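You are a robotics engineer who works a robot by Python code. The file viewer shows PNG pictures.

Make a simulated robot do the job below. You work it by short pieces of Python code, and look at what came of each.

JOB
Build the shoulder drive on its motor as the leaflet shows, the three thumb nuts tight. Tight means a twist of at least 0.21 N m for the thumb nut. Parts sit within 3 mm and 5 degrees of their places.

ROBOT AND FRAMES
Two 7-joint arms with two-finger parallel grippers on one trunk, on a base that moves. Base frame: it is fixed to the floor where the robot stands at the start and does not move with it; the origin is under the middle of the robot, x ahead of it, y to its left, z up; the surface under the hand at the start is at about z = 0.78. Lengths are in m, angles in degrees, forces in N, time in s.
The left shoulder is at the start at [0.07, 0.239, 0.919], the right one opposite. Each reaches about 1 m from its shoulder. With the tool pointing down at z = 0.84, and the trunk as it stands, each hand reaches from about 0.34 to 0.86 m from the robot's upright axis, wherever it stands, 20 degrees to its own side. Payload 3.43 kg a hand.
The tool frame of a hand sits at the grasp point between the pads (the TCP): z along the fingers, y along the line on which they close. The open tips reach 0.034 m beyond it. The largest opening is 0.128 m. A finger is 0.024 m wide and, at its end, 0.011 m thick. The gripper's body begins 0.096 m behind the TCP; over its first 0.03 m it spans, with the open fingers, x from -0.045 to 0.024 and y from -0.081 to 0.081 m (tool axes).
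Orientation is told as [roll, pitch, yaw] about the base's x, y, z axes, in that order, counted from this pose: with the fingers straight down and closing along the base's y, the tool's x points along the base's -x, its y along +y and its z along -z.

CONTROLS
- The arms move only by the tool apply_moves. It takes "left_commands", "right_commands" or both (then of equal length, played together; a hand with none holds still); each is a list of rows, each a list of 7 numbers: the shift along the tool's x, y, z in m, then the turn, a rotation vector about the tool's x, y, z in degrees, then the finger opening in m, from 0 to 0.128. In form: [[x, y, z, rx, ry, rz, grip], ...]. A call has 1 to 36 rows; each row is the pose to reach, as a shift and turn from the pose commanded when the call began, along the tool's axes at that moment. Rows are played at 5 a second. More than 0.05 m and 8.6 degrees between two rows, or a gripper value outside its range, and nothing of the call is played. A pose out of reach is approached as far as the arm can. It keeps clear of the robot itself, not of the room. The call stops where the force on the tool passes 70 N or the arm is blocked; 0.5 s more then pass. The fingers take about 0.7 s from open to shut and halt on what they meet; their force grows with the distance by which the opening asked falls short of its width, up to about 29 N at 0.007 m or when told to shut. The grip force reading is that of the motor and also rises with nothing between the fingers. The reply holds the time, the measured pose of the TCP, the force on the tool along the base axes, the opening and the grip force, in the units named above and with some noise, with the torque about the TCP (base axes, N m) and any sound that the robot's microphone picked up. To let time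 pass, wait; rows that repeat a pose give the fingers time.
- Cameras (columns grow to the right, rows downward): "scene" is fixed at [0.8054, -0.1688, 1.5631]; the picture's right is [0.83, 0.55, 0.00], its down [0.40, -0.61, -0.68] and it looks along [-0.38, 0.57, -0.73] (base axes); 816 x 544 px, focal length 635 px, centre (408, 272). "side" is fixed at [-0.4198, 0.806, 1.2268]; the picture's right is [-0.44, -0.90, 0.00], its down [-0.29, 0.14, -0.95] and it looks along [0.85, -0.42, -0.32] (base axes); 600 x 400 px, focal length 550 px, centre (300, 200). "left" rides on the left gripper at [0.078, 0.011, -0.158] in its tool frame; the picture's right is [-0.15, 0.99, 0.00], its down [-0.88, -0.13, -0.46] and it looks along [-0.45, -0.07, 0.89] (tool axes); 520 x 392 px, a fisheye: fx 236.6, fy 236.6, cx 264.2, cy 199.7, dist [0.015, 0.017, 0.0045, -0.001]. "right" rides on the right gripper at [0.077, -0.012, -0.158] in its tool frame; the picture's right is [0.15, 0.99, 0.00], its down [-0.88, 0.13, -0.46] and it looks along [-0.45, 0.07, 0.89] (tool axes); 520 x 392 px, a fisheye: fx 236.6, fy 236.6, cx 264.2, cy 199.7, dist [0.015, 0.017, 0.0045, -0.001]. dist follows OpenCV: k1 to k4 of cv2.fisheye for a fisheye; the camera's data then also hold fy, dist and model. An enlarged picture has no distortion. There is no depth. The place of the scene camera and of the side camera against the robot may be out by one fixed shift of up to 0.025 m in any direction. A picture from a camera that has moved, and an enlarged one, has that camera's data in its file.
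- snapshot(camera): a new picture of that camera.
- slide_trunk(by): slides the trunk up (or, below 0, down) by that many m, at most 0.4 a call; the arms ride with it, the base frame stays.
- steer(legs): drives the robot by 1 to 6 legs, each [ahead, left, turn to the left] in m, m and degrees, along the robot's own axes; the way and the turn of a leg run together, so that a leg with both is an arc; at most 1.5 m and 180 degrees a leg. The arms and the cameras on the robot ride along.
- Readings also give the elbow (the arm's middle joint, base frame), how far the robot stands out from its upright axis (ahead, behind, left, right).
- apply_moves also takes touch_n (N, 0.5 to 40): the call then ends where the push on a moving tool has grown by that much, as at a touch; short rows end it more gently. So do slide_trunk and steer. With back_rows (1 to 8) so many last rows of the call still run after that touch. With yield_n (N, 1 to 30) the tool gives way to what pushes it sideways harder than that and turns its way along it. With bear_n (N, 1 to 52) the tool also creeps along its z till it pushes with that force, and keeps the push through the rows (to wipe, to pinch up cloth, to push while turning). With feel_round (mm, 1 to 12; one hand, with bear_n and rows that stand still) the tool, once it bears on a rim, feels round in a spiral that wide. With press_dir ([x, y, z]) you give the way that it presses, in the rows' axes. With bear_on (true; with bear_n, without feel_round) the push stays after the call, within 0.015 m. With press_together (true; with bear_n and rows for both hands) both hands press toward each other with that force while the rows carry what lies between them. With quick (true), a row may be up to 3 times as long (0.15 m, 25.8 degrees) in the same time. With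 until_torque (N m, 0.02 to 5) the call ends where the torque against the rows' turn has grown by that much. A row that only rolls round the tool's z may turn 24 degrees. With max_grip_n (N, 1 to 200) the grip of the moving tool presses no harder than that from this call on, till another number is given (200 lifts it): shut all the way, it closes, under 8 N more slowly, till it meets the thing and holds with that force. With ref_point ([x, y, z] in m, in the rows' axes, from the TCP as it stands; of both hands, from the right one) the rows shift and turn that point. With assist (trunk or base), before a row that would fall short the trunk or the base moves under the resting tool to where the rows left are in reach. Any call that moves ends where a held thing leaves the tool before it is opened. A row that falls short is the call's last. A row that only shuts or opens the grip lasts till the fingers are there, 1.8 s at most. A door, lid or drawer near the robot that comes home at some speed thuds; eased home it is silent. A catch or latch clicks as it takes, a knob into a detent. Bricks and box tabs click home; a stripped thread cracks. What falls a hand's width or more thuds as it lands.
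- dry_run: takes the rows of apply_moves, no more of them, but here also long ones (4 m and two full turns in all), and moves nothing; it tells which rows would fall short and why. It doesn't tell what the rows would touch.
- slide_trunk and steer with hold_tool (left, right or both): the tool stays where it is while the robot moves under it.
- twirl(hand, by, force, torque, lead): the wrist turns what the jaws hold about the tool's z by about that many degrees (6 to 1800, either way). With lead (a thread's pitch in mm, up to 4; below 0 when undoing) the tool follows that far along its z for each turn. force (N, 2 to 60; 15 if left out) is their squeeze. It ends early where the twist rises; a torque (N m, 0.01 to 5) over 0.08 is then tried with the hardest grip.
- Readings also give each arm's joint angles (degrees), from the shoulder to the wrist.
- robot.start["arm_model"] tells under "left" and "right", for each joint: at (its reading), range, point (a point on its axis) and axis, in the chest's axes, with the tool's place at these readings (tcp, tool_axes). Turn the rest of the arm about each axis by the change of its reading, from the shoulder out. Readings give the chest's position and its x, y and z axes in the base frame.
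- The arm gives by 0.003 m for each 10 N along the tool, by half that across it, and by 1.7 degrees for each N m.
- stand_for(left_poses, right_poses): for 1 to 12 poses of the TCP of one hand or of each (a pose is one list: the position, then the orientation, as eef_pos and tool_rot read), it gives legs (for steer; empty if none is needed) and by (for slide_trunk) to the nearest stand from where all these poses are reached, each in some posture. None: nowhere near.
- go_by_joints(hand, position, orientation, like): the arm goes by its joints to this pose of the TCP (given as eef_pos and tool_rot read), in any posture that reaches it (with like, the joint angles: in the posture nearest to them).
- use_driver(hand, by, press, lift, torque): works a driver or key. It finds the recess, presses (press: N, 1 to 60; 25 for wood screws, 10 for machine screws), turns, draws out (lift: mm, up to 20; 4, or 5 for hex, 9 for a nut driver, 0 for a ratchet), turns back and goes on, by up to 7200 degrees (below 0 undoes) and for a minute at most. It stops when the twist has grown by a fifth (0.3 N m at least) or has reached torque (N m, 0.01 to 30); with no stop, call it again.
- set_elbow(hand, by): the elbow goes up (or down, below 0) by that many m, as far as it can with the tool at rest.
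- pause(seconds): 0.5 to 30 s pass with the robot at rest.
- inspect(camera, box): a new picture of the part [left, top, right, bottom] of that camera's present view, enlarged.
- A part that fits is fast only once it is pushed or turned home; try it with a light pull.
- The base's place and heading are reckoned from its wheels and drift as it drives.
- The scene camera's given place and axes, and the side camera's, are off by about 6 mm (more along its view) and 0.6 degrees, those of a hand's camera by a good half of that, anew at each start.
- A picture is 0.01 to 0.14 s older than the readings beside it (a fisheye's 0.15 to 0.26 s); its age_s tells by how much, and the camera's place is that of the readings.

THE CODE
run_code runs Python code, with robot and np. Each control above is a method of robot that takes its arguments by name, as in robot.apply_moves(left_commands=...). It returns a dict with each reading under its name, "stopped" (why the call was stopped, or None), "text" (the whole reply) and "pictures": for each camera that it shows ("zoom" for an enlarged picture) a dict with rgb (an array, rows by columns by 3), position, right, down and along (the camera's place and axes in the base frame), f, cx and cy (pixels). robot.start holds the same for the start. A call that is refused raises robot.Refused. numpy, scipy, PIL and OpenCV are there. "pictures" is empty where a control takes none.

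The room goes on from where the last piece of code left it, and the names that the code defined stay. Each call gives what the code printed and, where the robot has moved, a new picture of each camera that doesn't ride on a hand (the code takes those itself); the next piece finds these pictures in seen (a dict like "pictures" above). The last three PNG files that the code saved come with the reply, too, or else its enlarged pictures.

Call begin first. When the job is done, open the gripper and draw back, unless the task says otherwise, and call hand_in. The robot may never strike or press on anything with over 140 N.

Request:
begin()

```text
The code runs in /workdir/runs/start0.
clock: 0.0
left_eef_pos: [0.4713, 0.5786, 1.1139]
left_tool_rot: [-0.1, 0.1, 0.1]
left_wrist_force: [-0.4, 0.0, -0.6]
left_moment: [0.03, 0.02, 0.0]
left_opening: 0.128
left_grip_force: 0.1
left_joint angles: [165.2, 49.9, -146.4, 66.5, 122.9, -115.3, 1.3]
left_elbow: [0.172, 0.5578, 1.1917]
right_eef_pos: [0.4407, 0.0207, 1.1558]
right_tool_rot: [-0.1, 0.0, 0.0]
right_wrist_force: [0.0, -0.5, 0.1]
right_moment: [0.02, -0.04, 0.03]
right_opening: 0.1279
right_grip_force: 0.1
right_joint angles: [135.7, 8.2, -78.7, 73.8, 132.6, -115.1, 80.3]
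right_elbow: [0.3642, -0.2694, 1.2305]
trunk travel left (down, up): [-0.4, 0.54]
robot x, y, heading: [-0.0014, 0.0001, 0.0]
stands out: [0.516, 0.299, 0.66, 0.344]
chest position: [0.0018, 0.0032, 0.919]
chest axes: [[1.0, 0.0, -0.0031], [0.0, 1.0, -0.0019], [0.0031, 0.0019, 1.0]]
at 0 s; pictures: scene, side
```

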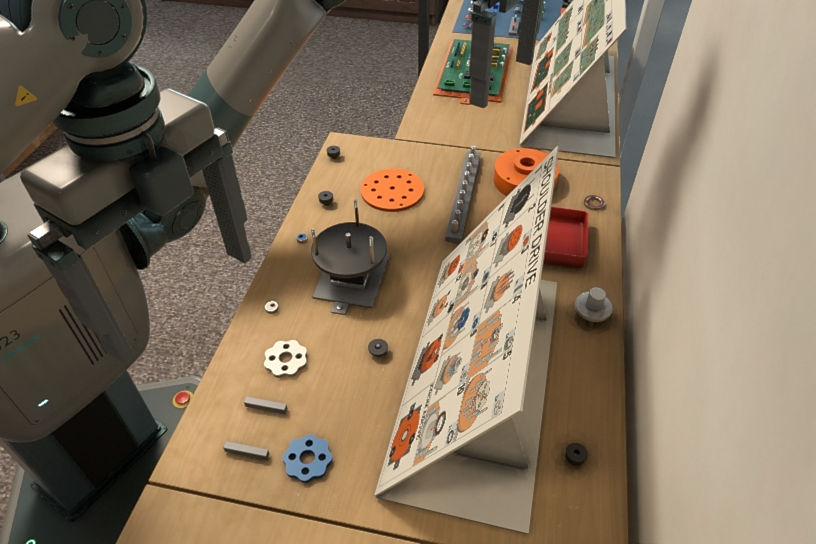

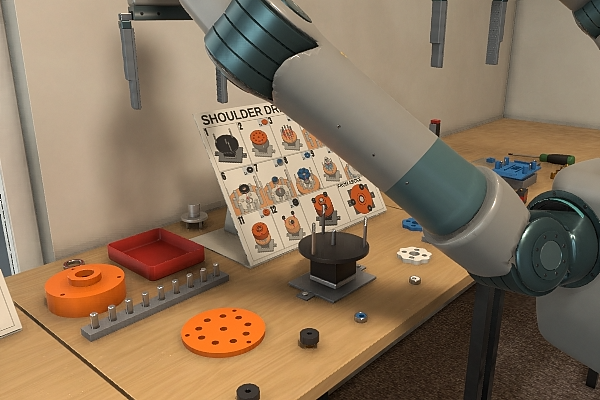

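```python
from PIL import Image
import numpy as np, cv2
def save(p,name):
    Image.fromarray(np.asarray(p['rgb']).astype(np.uint8)).save(name)
print(robot.start.keys())
print(robot.start['arm_model'])
r=robot.inspect(camera='side',box=[190,95,400,275]); save(r['pictures']['zoom'],'a.png'); print({k:v for k,v in r['pictures']['zoom'].items() if k!='rgb'}, r['pictures']['zoom']['rgb'].shape)
r=robot.snapshot(camera='right'); save(r['pictures']['right'],'b.png'); print({k:v for k,v in r['pictures']['right'].items() if k!='rgb'})
r=robot.snapshot(camera='left'); save(r['pictures']['left'],'c.png')
print(r.keys())
```

```text
dict_keys(['stopped', 'text', 'clock', 'left_eef_pos', 'left_tool_rot', 'left_wrist_force', 'left_moment', 'left_opening', 'left_grip_force', 'left_joint angles', 'left_elbow', 'right_eef_pos', 'right_tool_rot', 'right_wrist_force', 'right_moment', 'right_opening', 'right_grip_force', 'right_joint angles', 'right_elbow', 'trunk travel left (down, up)', 'robot x, y, heading', 'stands out', 'chest position', 'chest axes', 'pictures', 'arm_model'])
{'left': {'at': [165.18, 49.94, -146.38, 66.47, 122.93, -115.28, 1.31], 'range': [[-66.0, 170.0], [-23.0, 147.0], [-147.0, 147.0], [2.0, 144.0], [-164.0, 164.0], [-115.0, 115.0], [-172.0, 172.0]], 'point': [[0.0672, 0.1615, 0.0009], [0.0672, 0.2377, 0.001], [0.0881, 0.3359, 0.0812], [0.1666, 0.5534, 0.2749], [0.2567, 0.5786, 0.3375], [0.4632, 0.5736, 0.4362], [0.4634, 0.5737, 0.3812]], 'axis': [[0.0, -1.0, -0.0019], [-0.9675, -0.0005, 0.2528], [-0.1627, -0.7642, -0.6241], [0.3746, 0.5374, -0.7556], [-0.9018, 0.0219, -0.4315], [-0.0229, -0.9997, -0.003], [-0.005, -0.0028, 1.0]], 'slides': [False, False, False, False, False, False, False], 'tcp': [0.4644, 0.5742, 0.2002], 'tool_axes': [[-1.0, -0.0001, -0.005], [-0.0001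, 1.0, 0.0028], [0.005, 0.0028, -1.0]]}, 'right': {'at': [135.73, 8.21, -78.67, 73.85, 132.63, -115.1, 80.32], 'range': [[-66.0, 170.0], [-23.0, 147.0], [-147.0, 147.0], [2.0, 144.0], [-164.0, 164.0], [-115.0, 115.0], [-172.0, 172.0]], 'point': [[0.0672, -0.165, 0.0003], [0.0672, -0.2412, 0.0001], [0.1557, -0.2597, 0.0914], [0.3608, -0.2713, 0.3123], [0.3989, -0.1886, 0.3784], [0.4331, 0.0155, 0.4763], [0.4334, 0.0157, 0.4213]], 'axis': [[0.0, -1.0, -0.0019], [0.7182, 0.0013, -0.6958], [0.6887, -0.1442, 0.7106], [-0.7237, -0.1957, 0.6618], [0.1497, 0.8916, 0.4273], [0.9858, -0.1679, 0.005], [0.0055, 0.0026, -1.0]], 'slides': [False, False, False, False, False, False, False], 'tcp': [0.4344, 0.0161, 0.2403], 'tool_axes': [[-1.0, -0.0003, -0.0055], [-0.0003, 1.0, 0.0026], [0.0055, 0.0026, -1.0]]}}
{'position': array([-0.4198,  0.806 ,  1.2268]), 'right': array([-0.4417, -0.8972,  0.    ]), 'down': array([-0.2879,  0.1417, -0.9471]), 'along': array([ 0.8497, -0.4183, -0.3209]), 'f': 1221.1, 'cx': 311.1, 'cy': 233.3, 'age_s': 0.124} (400, 600, 3)
{'position': array([0.3629, 0.0086, 1.3143]), 'right': array([-0.1474,  0.9891, -0.0016]), 'down': array([0.8809, 0.1321, 0.4544]), 'along': array([ 0.4498,  0.0655, -0.8907]), 'f': 236.6, 'cx': 264.2, 'cy': 199.7, 'fy': 236.6, 'dist': array([ 0.015 ,  0.017 ,  0.0045, -0.001 ]), 'model': 'fisheye', 'age_s': 0.197}
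dict_keys(['stopped', 'text', 'taken', 'pictures'])
at 0 s; pictures: a.png, b.png, c.png
```

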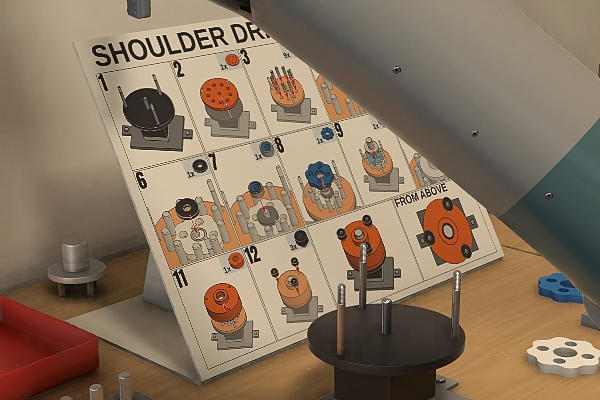

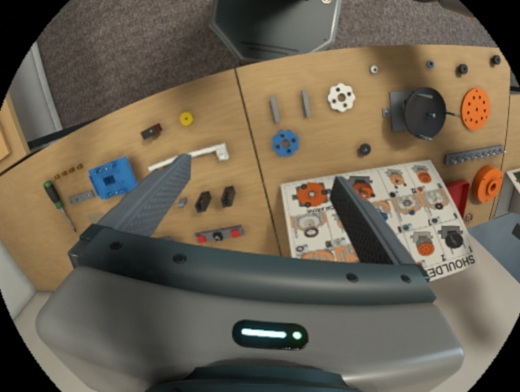

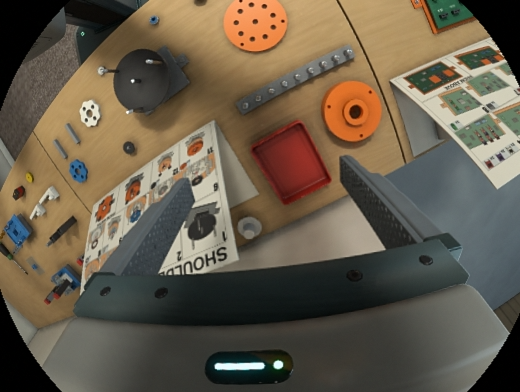

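```python
def zoom(cam,box,name=None,rot=0):
    r=robot.inspect(camera=cam,box=[int(b) for b in box]); p=r['pictures']['zoom']
    if name:
        im=np.asarray(p['rgb']).astype(np.uint8)
        im=np.rot90(im,rot)
        Image.fromarray(im).save(name)
    return p
zoom('right',[270,150,480,300],'a.png',2)
zoom('scene',[360,140,570,510],'b.png')
zoom('left',[70,110,260,300],'c.png',2)
```

```text
at 0 s; pictures: a.png, b.png, c.png
```

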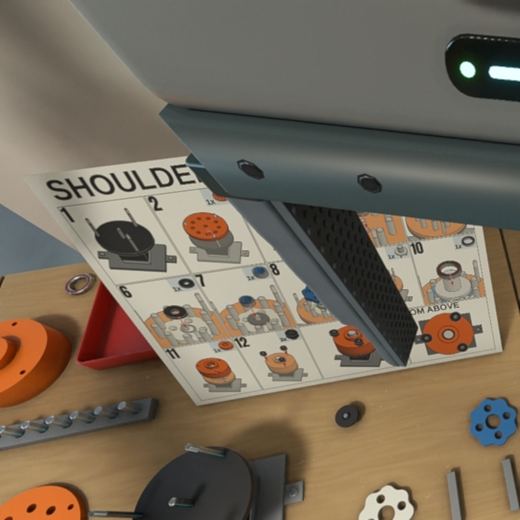

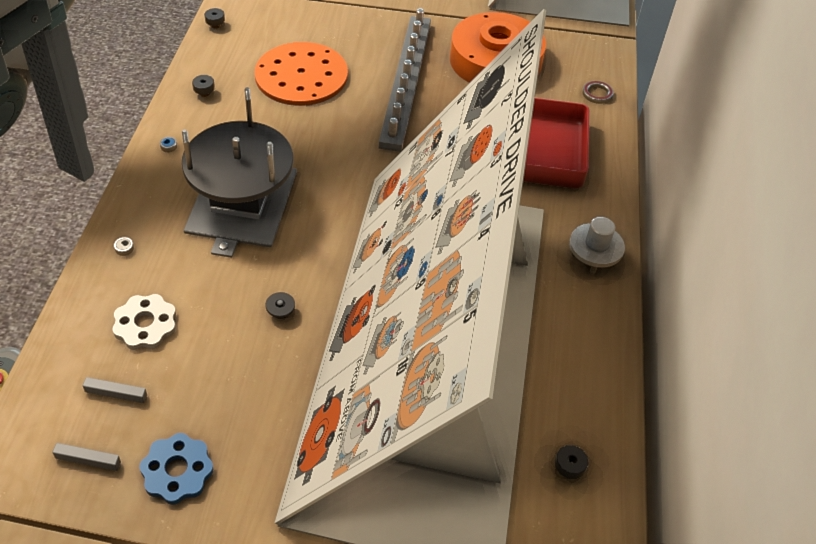

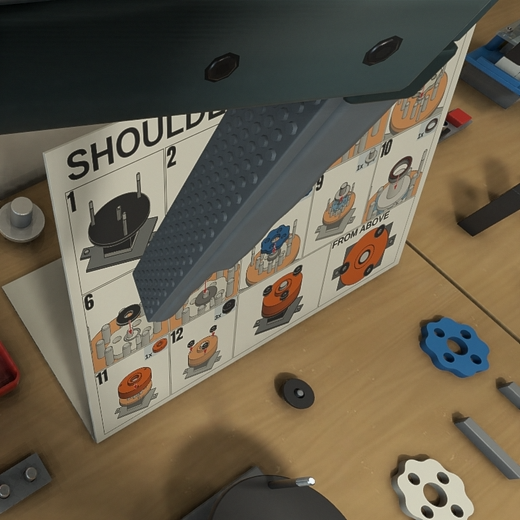

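```python
from scipy.spatial.transform import Rotation as Rot
np.set_printoptions(precision=4,suppress=True,linewidth=150)
R0=np.diag([-1.,1,-1])
def rpy2R(rpy): return Rot.from_euler('xyz',rpy,degrees=True).as_matrix()@R0
def R2rpy(R): return Rot.from_matrix(R@R0.T).as_euler('xyz',degrees=True)
def ray(p,u,v):
    if p.get('model')=='fisheye':
        K=np.array([[p['f'],0,p['cx']],[0,p['fy'],p['cy']],[0,0,1.]])
        x=(u-p['cx'])/p['f']; y=(v-p['cy'])/p['fy']; td=np.hypot(x,y); k=p['dist']; t=td
        for i in range(20):
            t=t-(t*(1+k[0]*t**2+k[1]*t**4+k[2]*t**6+k[3]*t**8)-td)/(1+3*k[0]*t**2+5*k[1]*t**4+7*k[2]*t**6+9*k[3]*t**8)
        s=np.sin(t)/max(td,1e-9); c=np.array([x*s,y*s,np.cos(t)])
    else: c=np.array([(u-p['cx'])/p['f'],(v-p['cy'])/p['f'],1.])
    d=c[0]*np.array(p['right'])+c[1]*np.array(p['down'])+c[2]*np.array(p['along'])
    return np.array(p['position'],float),d/np.linalg.norm(d)
def hit(p,u,v,z):
    o,d=ray(p,u,v); return o+d*(z-o[2])/d[2]
def proj(p,X):
    X=np.asarray(X,float); d=X-np.array(p['position']); x=d@np.array(p['right']); y=d@np.array(p['down']); z=d@np.array(p['along'])
    if p.get('model')=='fisheye':
        r=np.hypot(x,y); t=np.arctan2(r,z); k=p['dist']; td=t*(1+k[0]*t**2+k[1]*t**4+k[2]*t**6+k[3]*t**8)
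        return np.stack([p['cx']+p['f']*td*x/r,p['cy']+p['fy']*td*y/r],-1)
    return np.stack([p['cx']+p['f']*x/z,p['cy']+p['f']*y/z],-1)
def tri(rays):
    A=np.zeros((3,3));b=np.zeros(3)
    for o,d in rays:
        M=np.eye(3)-np.outer(d,d);A+=M;b+=M@o
    X=np.linalg.solve(A,b)
    return X,[np.linalg.norm((np.eye(3)-np.outer(d,d))@(X-o)) for o,d in rays]
sc=robot.start['pictures']['scene']; sd=robot.start['pictures']['side']
pts={'nut1':(333,152),'nut2':(325,198),'bluebrg':(301,238),'whitebrg':(271,306),'whitedisc':(286,357),'bluedisc':(308,458),'bar1':(265,405),'bar2':(246,451),'cam':(378,347),'plate':(392,189),'rack0':(454,232),'rack1':(473,152),'housing':(522,172),'ring':(594,202),'out':(594,308),'nut3':(576,453),'motorbase':(348,290),'leafL':(377,495),'leafbackR':(529,532),'leafbackL':(556,283),'tray':(565,236)}
for k,v in pts.items(): print(k,hit(sc,*v,0.785))
print(tri([ray(sc,348,235),ray(sd,333,233)]))
print(tri([ray(sc,392,189),ray(sd,222,331)]))
print(tri([ray(sc,557,148),ray(sd,193,113)]))
print(tri([ray(sc,301,238),ray(sd,360,316)]))
print(hit(sd,251,267,0.782),hit(sd,386,208,0.782))
```

```text
nut1 [0.0889 0.6358 0.785 ]
nut2 [0.1659 0.5133 0.785 ]
bluebrg [0.1988 0.4044 0.785 ]
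whitebrg [0.2606 0.257  0.785 ]
whitedisc [0.3464 0.1945 0.785 ]
bluedisc [0.4779 0.0871 0.785 ]
bar1 [0.3761 0.1158 0.785 ]
bar2 [0.4028 0.0494 0.785 ]
cam [0.4502 0.2854 0.785 ]
plate [0.2562 0.605  0.785 ]
rack0 [0.4165 0.5672 0.785 ]
rack1 [0.3272 0.7936 0.785 ]
housing [0.4402 0.7896 0.785 ]
ring [0.5933 0.7826 0.785 ]
out [0.6929 0.5383 0.785 ]
nut3 [0.7694 0.2888 0.785 ]
motorbase [0.3426 0.3523 0.785 ]
leafL [0.5828 0.0963 0.785 ]
leafbackR [0.7635 0.1604 0.785 ]
leafbackL [0.6198 0.5544 0.785 ]
tray [0.586 0.667 0.785]
(array([0.3271, 0.3792, 0.878 ]), [np.float64(0.0026232148265426997), np.float64(0.0026232148265427566)])
(array([0.2583, 0.6004, 0.7883]), [np.float64(0.001130838415691757), np.float64(0.0011308384156915893)])
(array([0.5815, 0.5343, 1.0521]), [np.float64(0.00034171086586432106), np.float64(0.0003417108658643764)])
(array([0.2021, 0.3993, 0.7902]), [np.float64(0.0014200466218623618), np.float64(0.0014200466218623482)])
[0.4507 0.4788 0.782 ] [0.612  0.0662 0.782 ]
at 0 s; pictures: none, as the robot has not moved
```

```python
S={}
def upd(r):
    for k,v in r.items():
        if k not in('pictures','text'): S[k]=v
    return r
upd(robot.start)
G={'left':0.128,'right':0.128}
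def pose(h): return np.array(S[h+'_eef_pos'],float),rpy2R(S[h+'_tool_rot'])
def rows_to(h,wps,grip=None,step=0.04,astep=7.5,start=None):
    p0,Ra=pose(h) if start is None else start
    g=G[h] if grip is None else grip
    rows=[];pp,RR=p0,Ra
    for (p,R) in wps:
        p=np.array(p,float); R=RR if R is None else R
        rv=Rot.from_matrix(RR.T@R).as_rotvec()
        n=int(max(1,np.ceil(np.linalg.norm(p-pp)/step),np.ceil(np.degrees(np.linalg.norm(rv))/astep)))
        for i in range(1,n+1):
            pi=pp+(p-pp)*i/n; Ri=RR@Rot.from_rotvec(rv*i/n).as_matrix()
            rows.append([*(Ra.T@(pi-p0)),*np.degrees(Rot.from_matrix(Ra.T@Ri).as_rotvec()),g])
        pp,RR=p,R
    return [[float(x) for x in r] for r in rows]
def show(h,r=None):
    print(h,'pos',np.array(S[h+'_eef_pos']),'rot',S[h+'_tool_rot'],'F',S[h+'_wrist_force'],'M',S[h+'_moment'],'open',S[h+'_opening'],'gf',S[h+'_grip_force'],'stop',S.get('stopped'))
def play(h,rows,**kw):
    r=upd(robot.apply_moves(**{h+'_commands':rows},**kw)); G[h]=rows[-1][6]; return r
def dry(h,wps):
    r=robot.dry_run(**{h+'_commands':rows_to(h,wps,step=0.3,astep=45)}); print(r['text']); return r
def path(h,wps,grip=None,step=0.04,astep=7.5,quiet=False,**kw):
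    rows=rows_to(h,wps,grip,step,astep)
    assert len(rows)<=36,len(rows)
    r=play(h,rows,**kw)
    if not quiet or r['stopped']: show(h)
    return r
def go(h,p,R=None,**kw): return path(h,[(p,R)],**kw)
Rv=Rot.from_euler('z',20,degrees=True).as_matrix()@rpy2R([0,-35,0])
print(R2rpy(Rv),Rv[:,2])
dry('right',[([0.45,0.22,1.17],Rv)])
```

```text
[ -0. -35.  20.] [ 0.539   0.1962 -0.8192]
every row is in reach
at 0 s; pictures: scene, side
```

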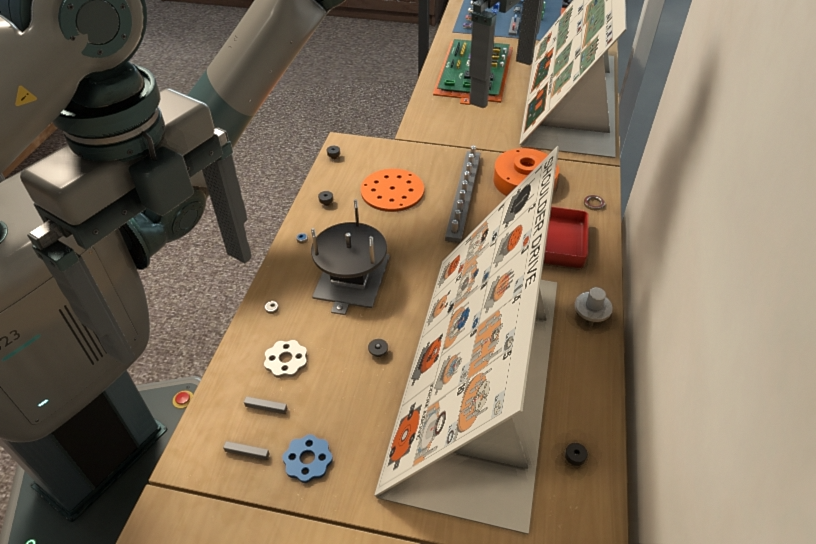

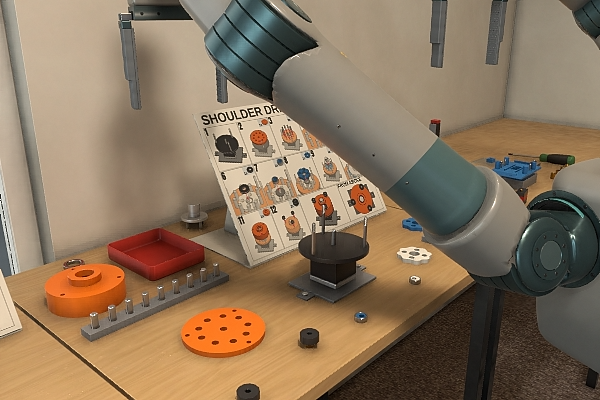

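```python
go('right',[0.45,0.22,1.17],Rv)
def snap(cam,name=None,rot=0):
    p=robot.snapshot(camera=cam)['pictures'][cam]
    if name: Image.fromarray(np.rot90(np.asarray(p['rgb']).astype(np.uint8),rot)).save(name)
    return p
pr=snap('right','a.png')
```

```text
right pos [0.4507 0.2187 1.173 ] rot [0.0, -34.9, 20.2] F [0.2, -0.6, 0.1] M [0.01, 0.03, 0.03] open 0.1279 gf 0.0 stop None
at 2 s; pictures: scene, side, a.png
```

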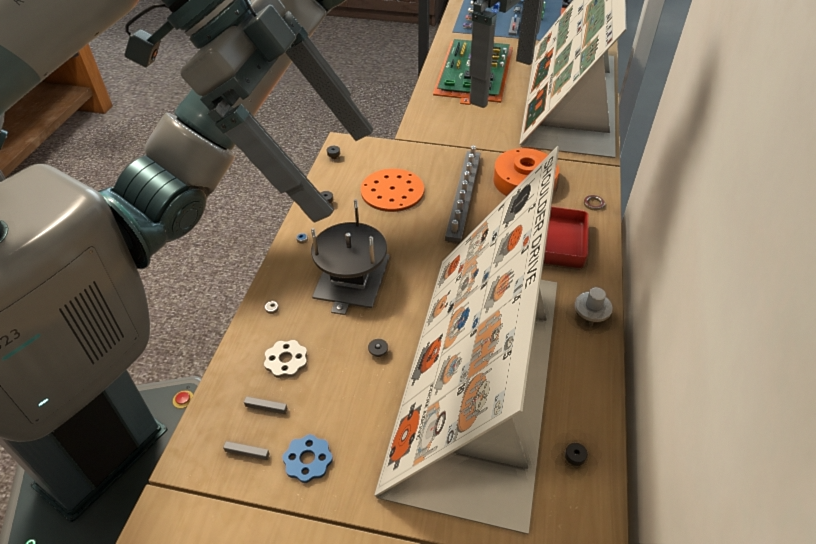

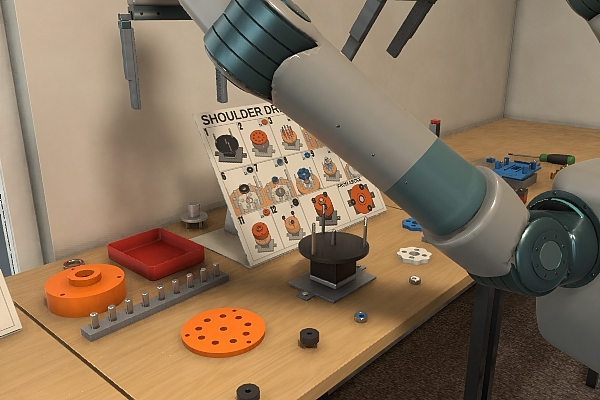

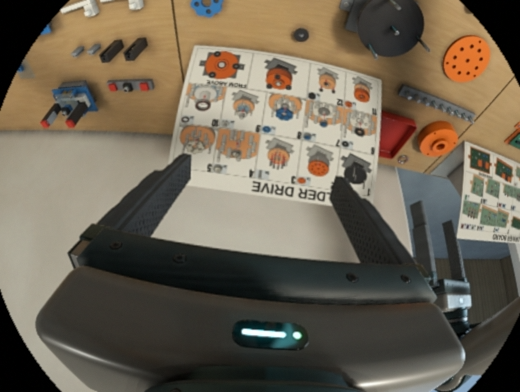

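```python
def zz(cam,boxes,name,rot=2,cols=2,scale=1):
    ims=[];ps=[]
    for b in boxes:
        p=zoom(cam,b); ps.append(p); im=np.rot90(np.asarray(p['rgb']).astype(np.uint8),rot)
        if scale!=1: im=cv2.resize(im,None,fx=scale,fy=scale,interpolation=cv2.INTER_CUBIC)
        ims.append(im)
    while len(ims)%cols: ims.append(np.zeros_like(ims[0]))
    Image.fromarray(np.vstack([np.hstack(ims[i:i+cols]) for i in range(0,len(ims),cols)])).save(name)
    return ps
zz('right',[[170,30,390,210]],'a.png',cols=1,scale=2)
zz('right',[[315,130,380,195],[255,128,320,193],[210,115,275,180],[168,110,233,175]],'b.png',scale=1.3)
zz('right',[[330,90,390,150],[290,85,350,145],[225,75,305,135],[175,65,245,125]],'c.png',scale=1.3)
```

```text
at 2 s; pictures: a.png, b.png, c.png
```

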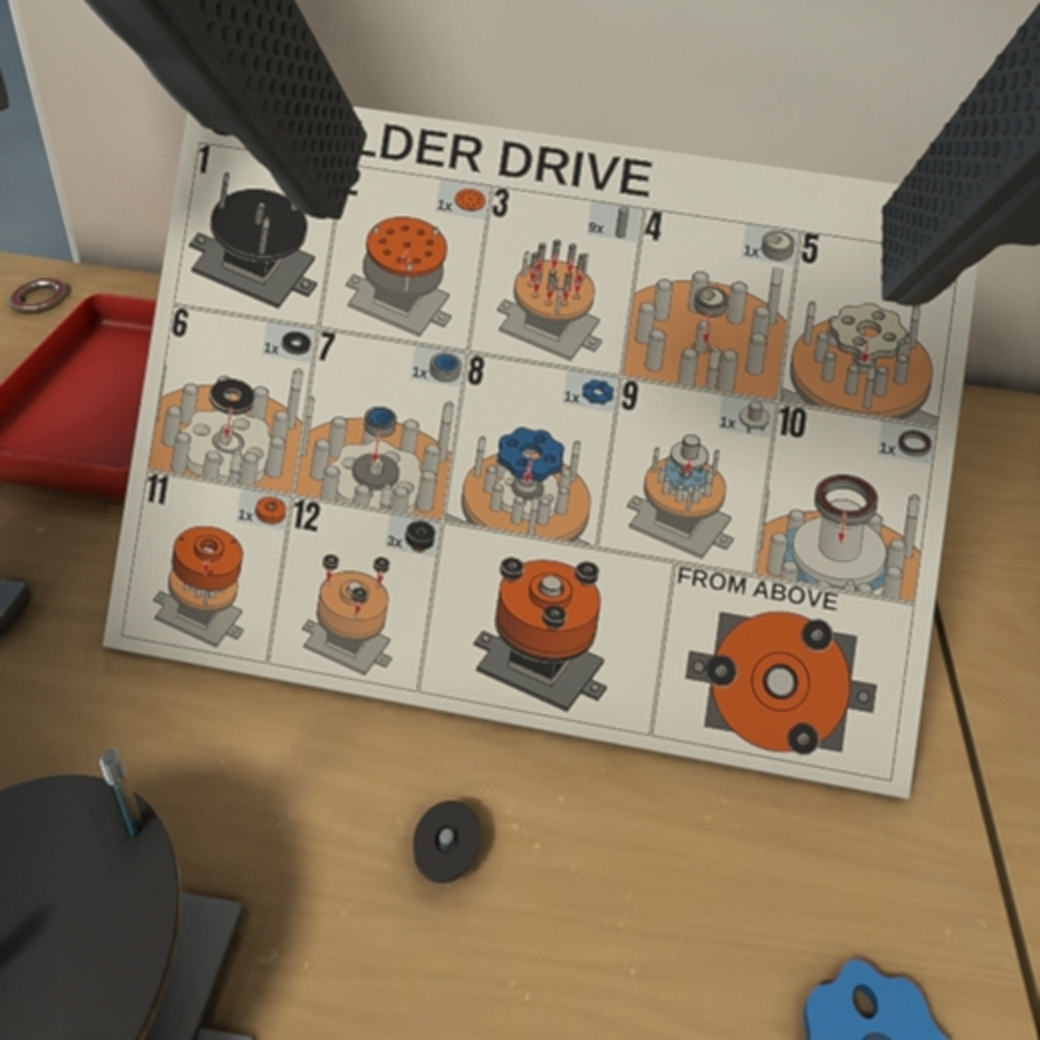

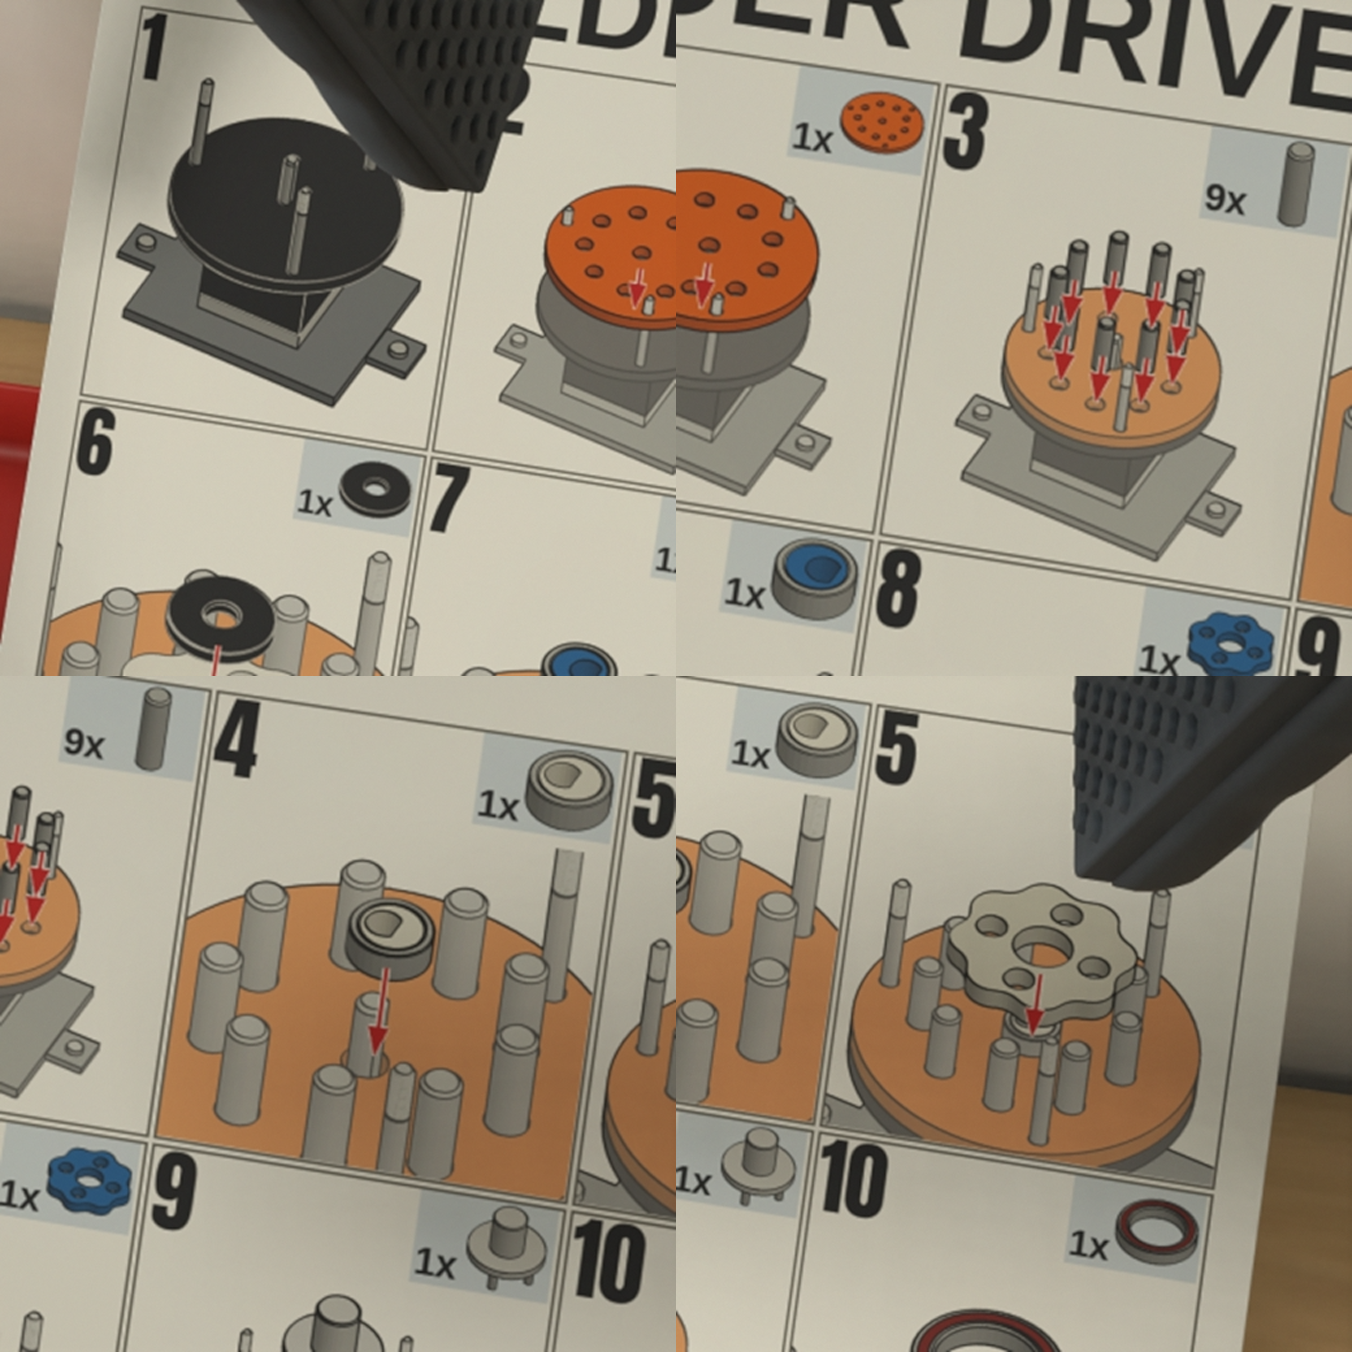

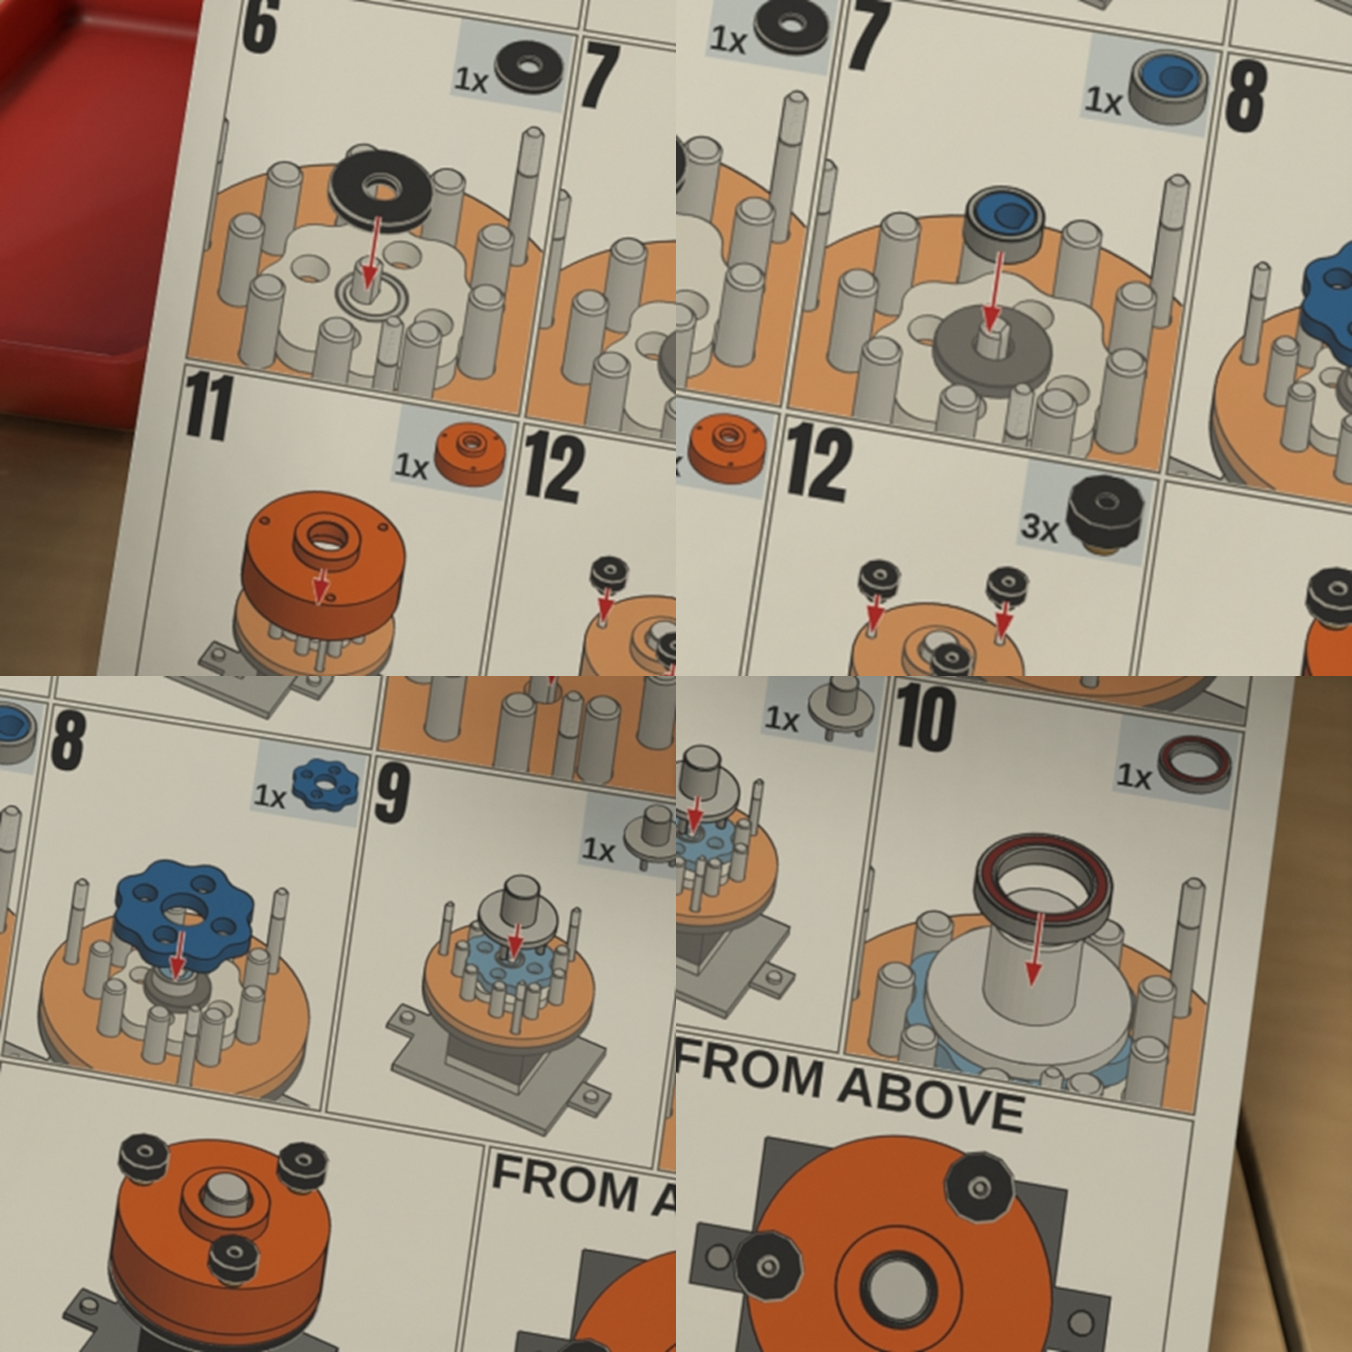

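```python
def bx(u,v,w,ar=1.5): return [u-w/2,v-w/ar/2,u+w/2,v+w/ar/2]
zz('scene',[bx(348,250,170),bx(392,189,136),bx(465,190,160),bx(540,185,160)],'a.png',rot=0)
zz('scene',[bx(594,308,136),bx(378,347,136),bx(280,335,136),bx(285,440,160)],'b.png',rot=0)
zz('side',[bx(333,250,150),bx(330,325,100),bx(150,300,170),bx(190,215,100),bx(420,255,100),bx(85,280,110)],'c.png',rot=0)
```

```text
at 2 s; pictures: a.png, b.png, c.png
```

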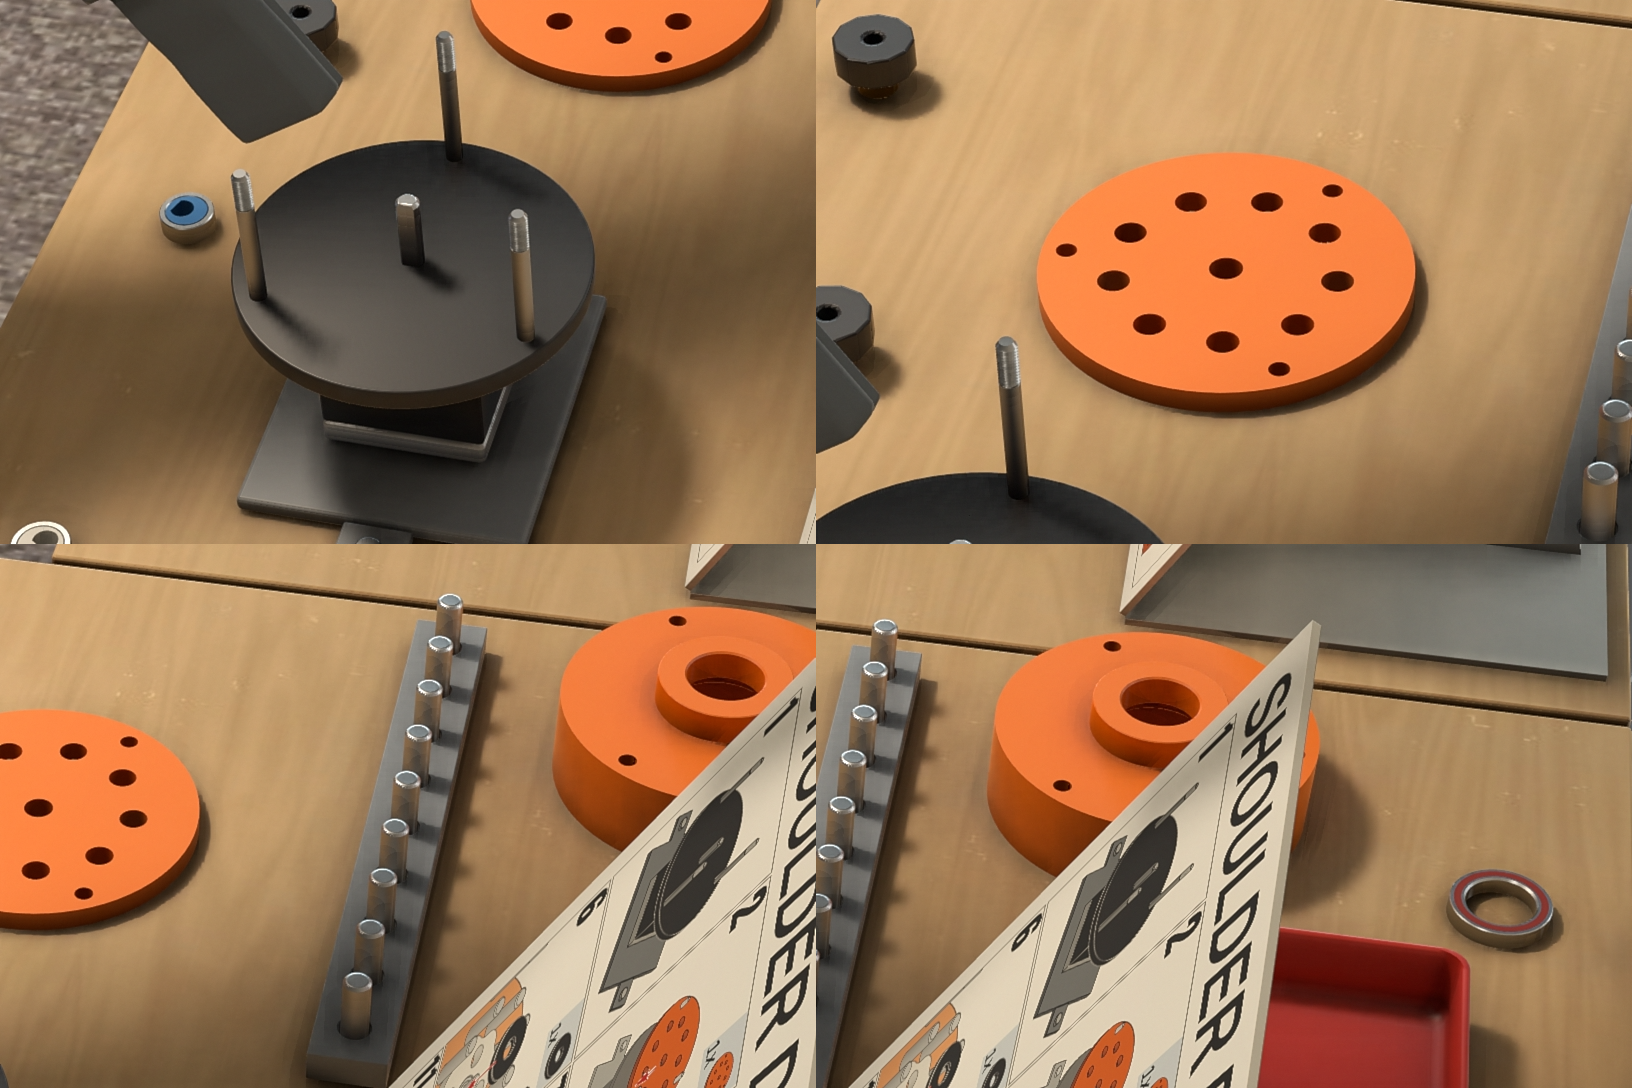

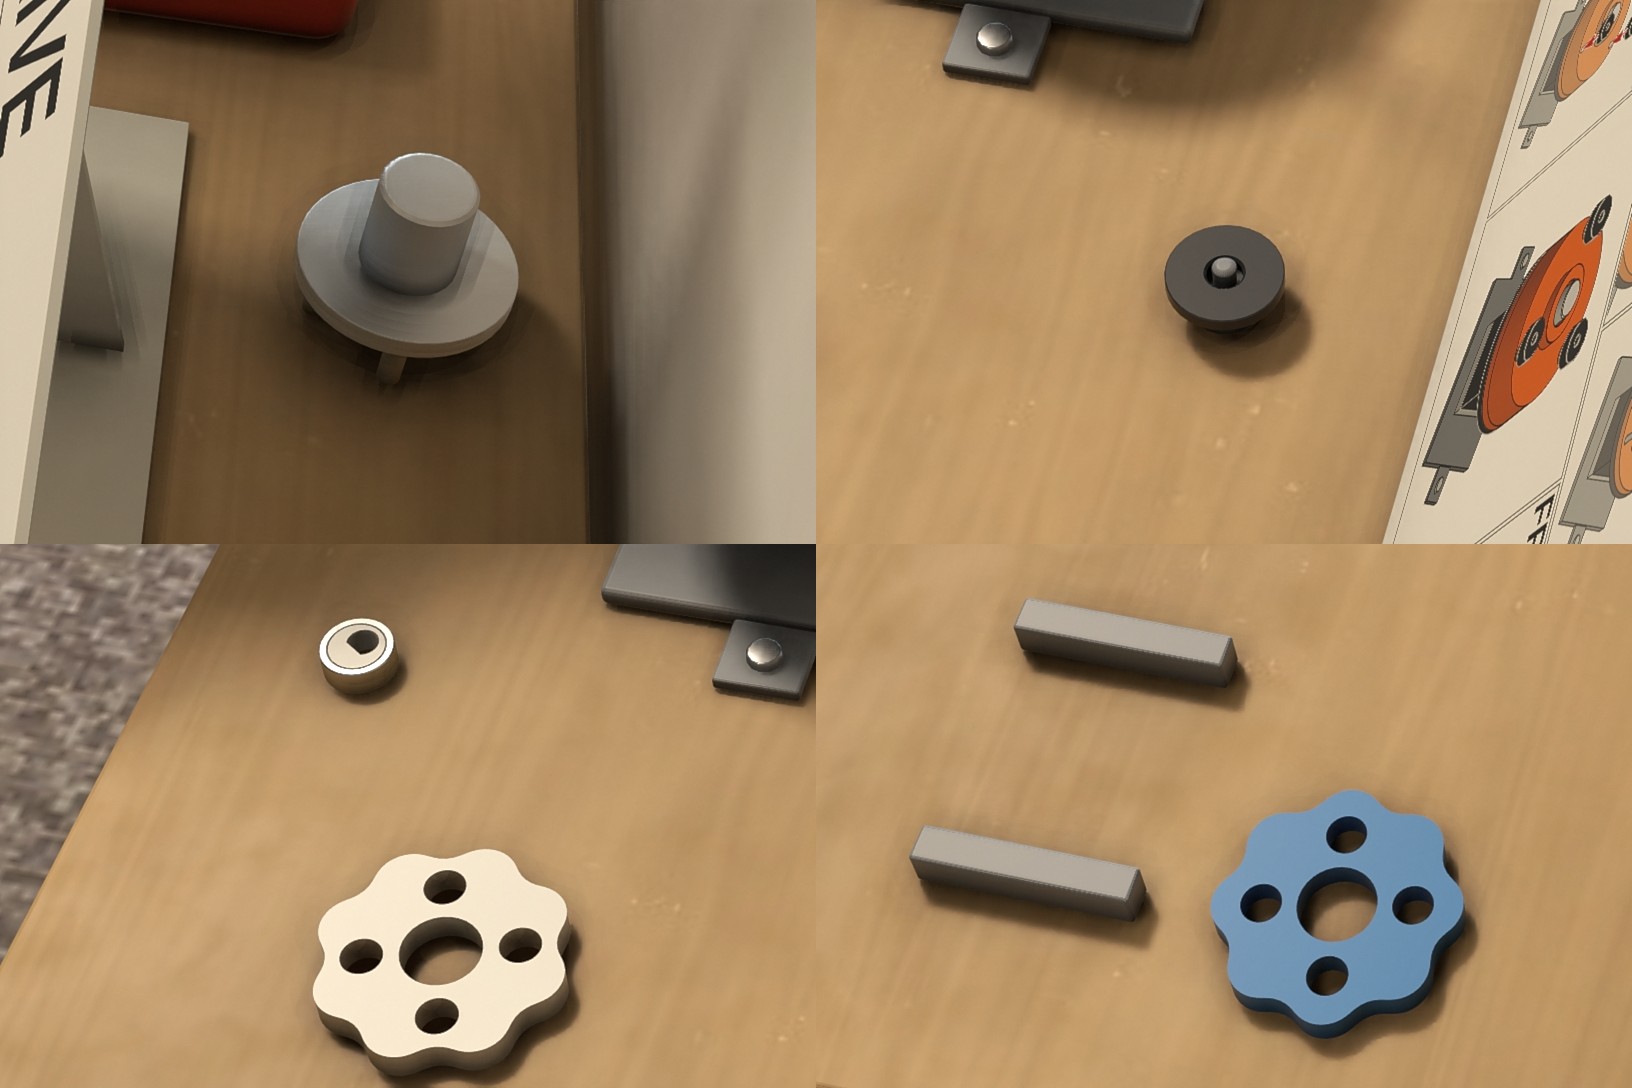

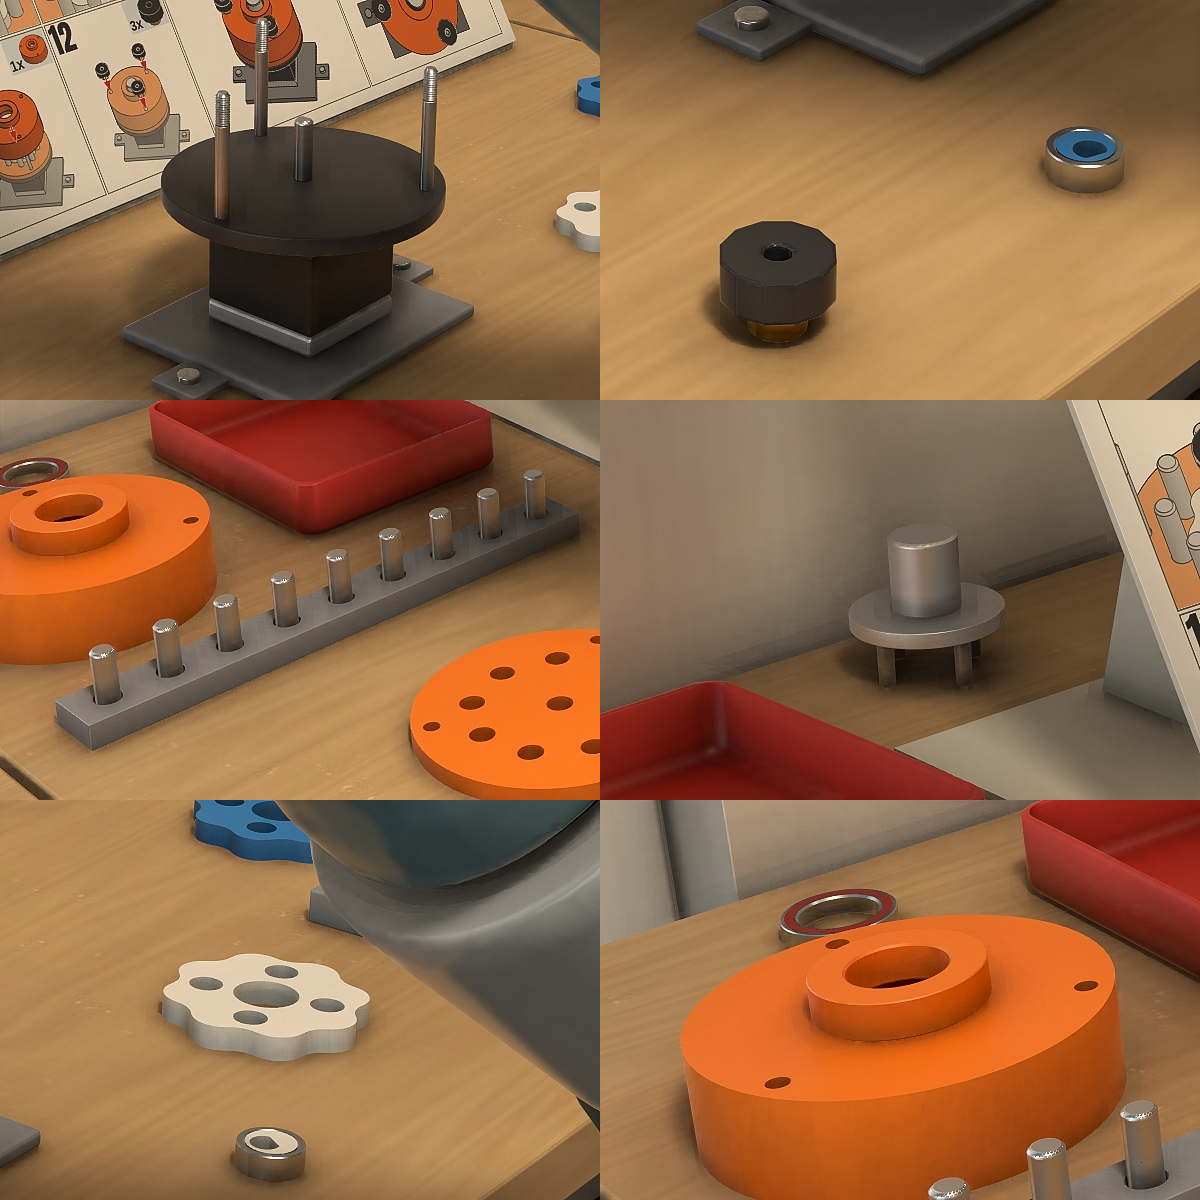

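```python
a=hit(sc,332,133,0.782);b=hit(sc,150,483,0.782);c=hit(sc,620,166,0.782);d=hit(sc,627,540,0.782)
print(a,b,c,d, np.degrees(np.arctan2(*(a-b)[[1,0]])),np.degrees(np.arctan2(*(c-d)[[1,0]])))
TH=20.
U=np.array([np.cos(np.radians(TH)),np.sin(np.radians(TH)),0]);V=np.array([-U[1],U[0],0]);Z=np.array([0,0,1.])
def uv(p): return np.array([p@U,p@V,p[2]])
def xy(u,v,z): return u*U+v*V+z*Z
print([uv(x) for x in (a,b,c,d)])
for k,v in pts.items(): print(k,uv(hit(sc,*v,0.785)))
print(uv(tri([ray(sc,523,410),ray(pr,165,192)])[0]))
def yawR(y): return rpy2R([0,0,y])
for nm,P in [('motor',[0.327,0.379,0.88]),('nut1',[0.095,0.625,0.81]),('blue',[0.478,0.087,0.81]),('ring',[0.593,0.783,0.81]),('out',[0.693,0.53,0.83]),('nut3',[0.769,0.289,0.81])]:
    for h in ['left','right']:
        print(nm,h,robot.stand_for(**{h+'_poses':[P+[0,0,20]]})['text'])
```

```text
[0.0427 0.6908 0.782 ] [ 0.3295 -0.0508  0.782 ] [0.5934 0.9189 0.782 ] [0.8663 0.2184 0.782 ] 111.14193531955027 111.27955281695891
[array([0.2764, 0.6345, 0.782 ]), array([ 0.2922, -0.1604,  0.782 ]), array([0.8719, 0.6605, 0.782 ]), array([ 0.8887, -0.0911,  0.782 ])]
nut1 [0.301 0.567 0.785]
nut2 [0.3314 0.4256 0.785 ]
bluebrg [0.3251 0.312  0.785 ]
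whitebrg [0.3328 0.1523 0.785 ]
whitedisc [0.392  0.0643 0.785 ]
bluedisc [ 0.4788 -0.0816  0.785 ]
bar1 [ 0.393  -0.0199  0.785 ]
bar2 [ 0.3954 -0.0914  0.785 ]
cam [0.5206 0.1142 0.785 ]
plate [0.4477 0.4808 0.785 ]
rack0 [0.5854 0.3905 0.785 ]
rack1 [0.5789 0.6339 0.785 ]
housing [0.6837 0.5915 0.785 ]
ring [0.8252 0.5324 0.785 ]
out [0.8352 0.2689 0.785 ]
nut3 [0.8218 0.0082 0.785 ]
motorbase [0.4424 0.2138 0.785 ]
leafL [ 0.5806 -0.1088  0.785 ]
leafbackR [ 0.7723 -0.1104  0.785 ]
leafbackL [0.7721 0.309  0.785 ]
tray [0.7788 0.4264 0.785 ]
[ 0.7295 -0.1184  1.0631]
motor left legs: []
by: 0.0
motor right legs: [[0.0, 0.15, 0.0]]
by: 0.0
nut1 left legs: []
by: 0.0
nut1 right legs: [[-0.15, 0.375, 0.0]]
by: 0.0
blue left legs: []
by: 0.0
blue right legs: []
by: 0.0
ring left legs: [[0.0, 0.225, 0.0]]
by: 0.1
ring right legs: [[0.075, 0.3, 0.0], [0.0, 0.0, 60.0]]
by: 0.2
out left legs: [[0.0, 0.075, 0.0], [0.0, 0.0, -15.0]]
by: 0.1
out right legs: [[0.15, 0.3, 0.0], [0.0, 0.0, 15.0]]
by: 0.2
nut3 left legs: [[0.0, 0.0, -30.0]]
by: 0.0
nut3 right legs: [[0.0, 0.075, 0.0], [0.0, 0.0, 60.0]]
by: 0.0
at 2 s; pictures: scene, side
```

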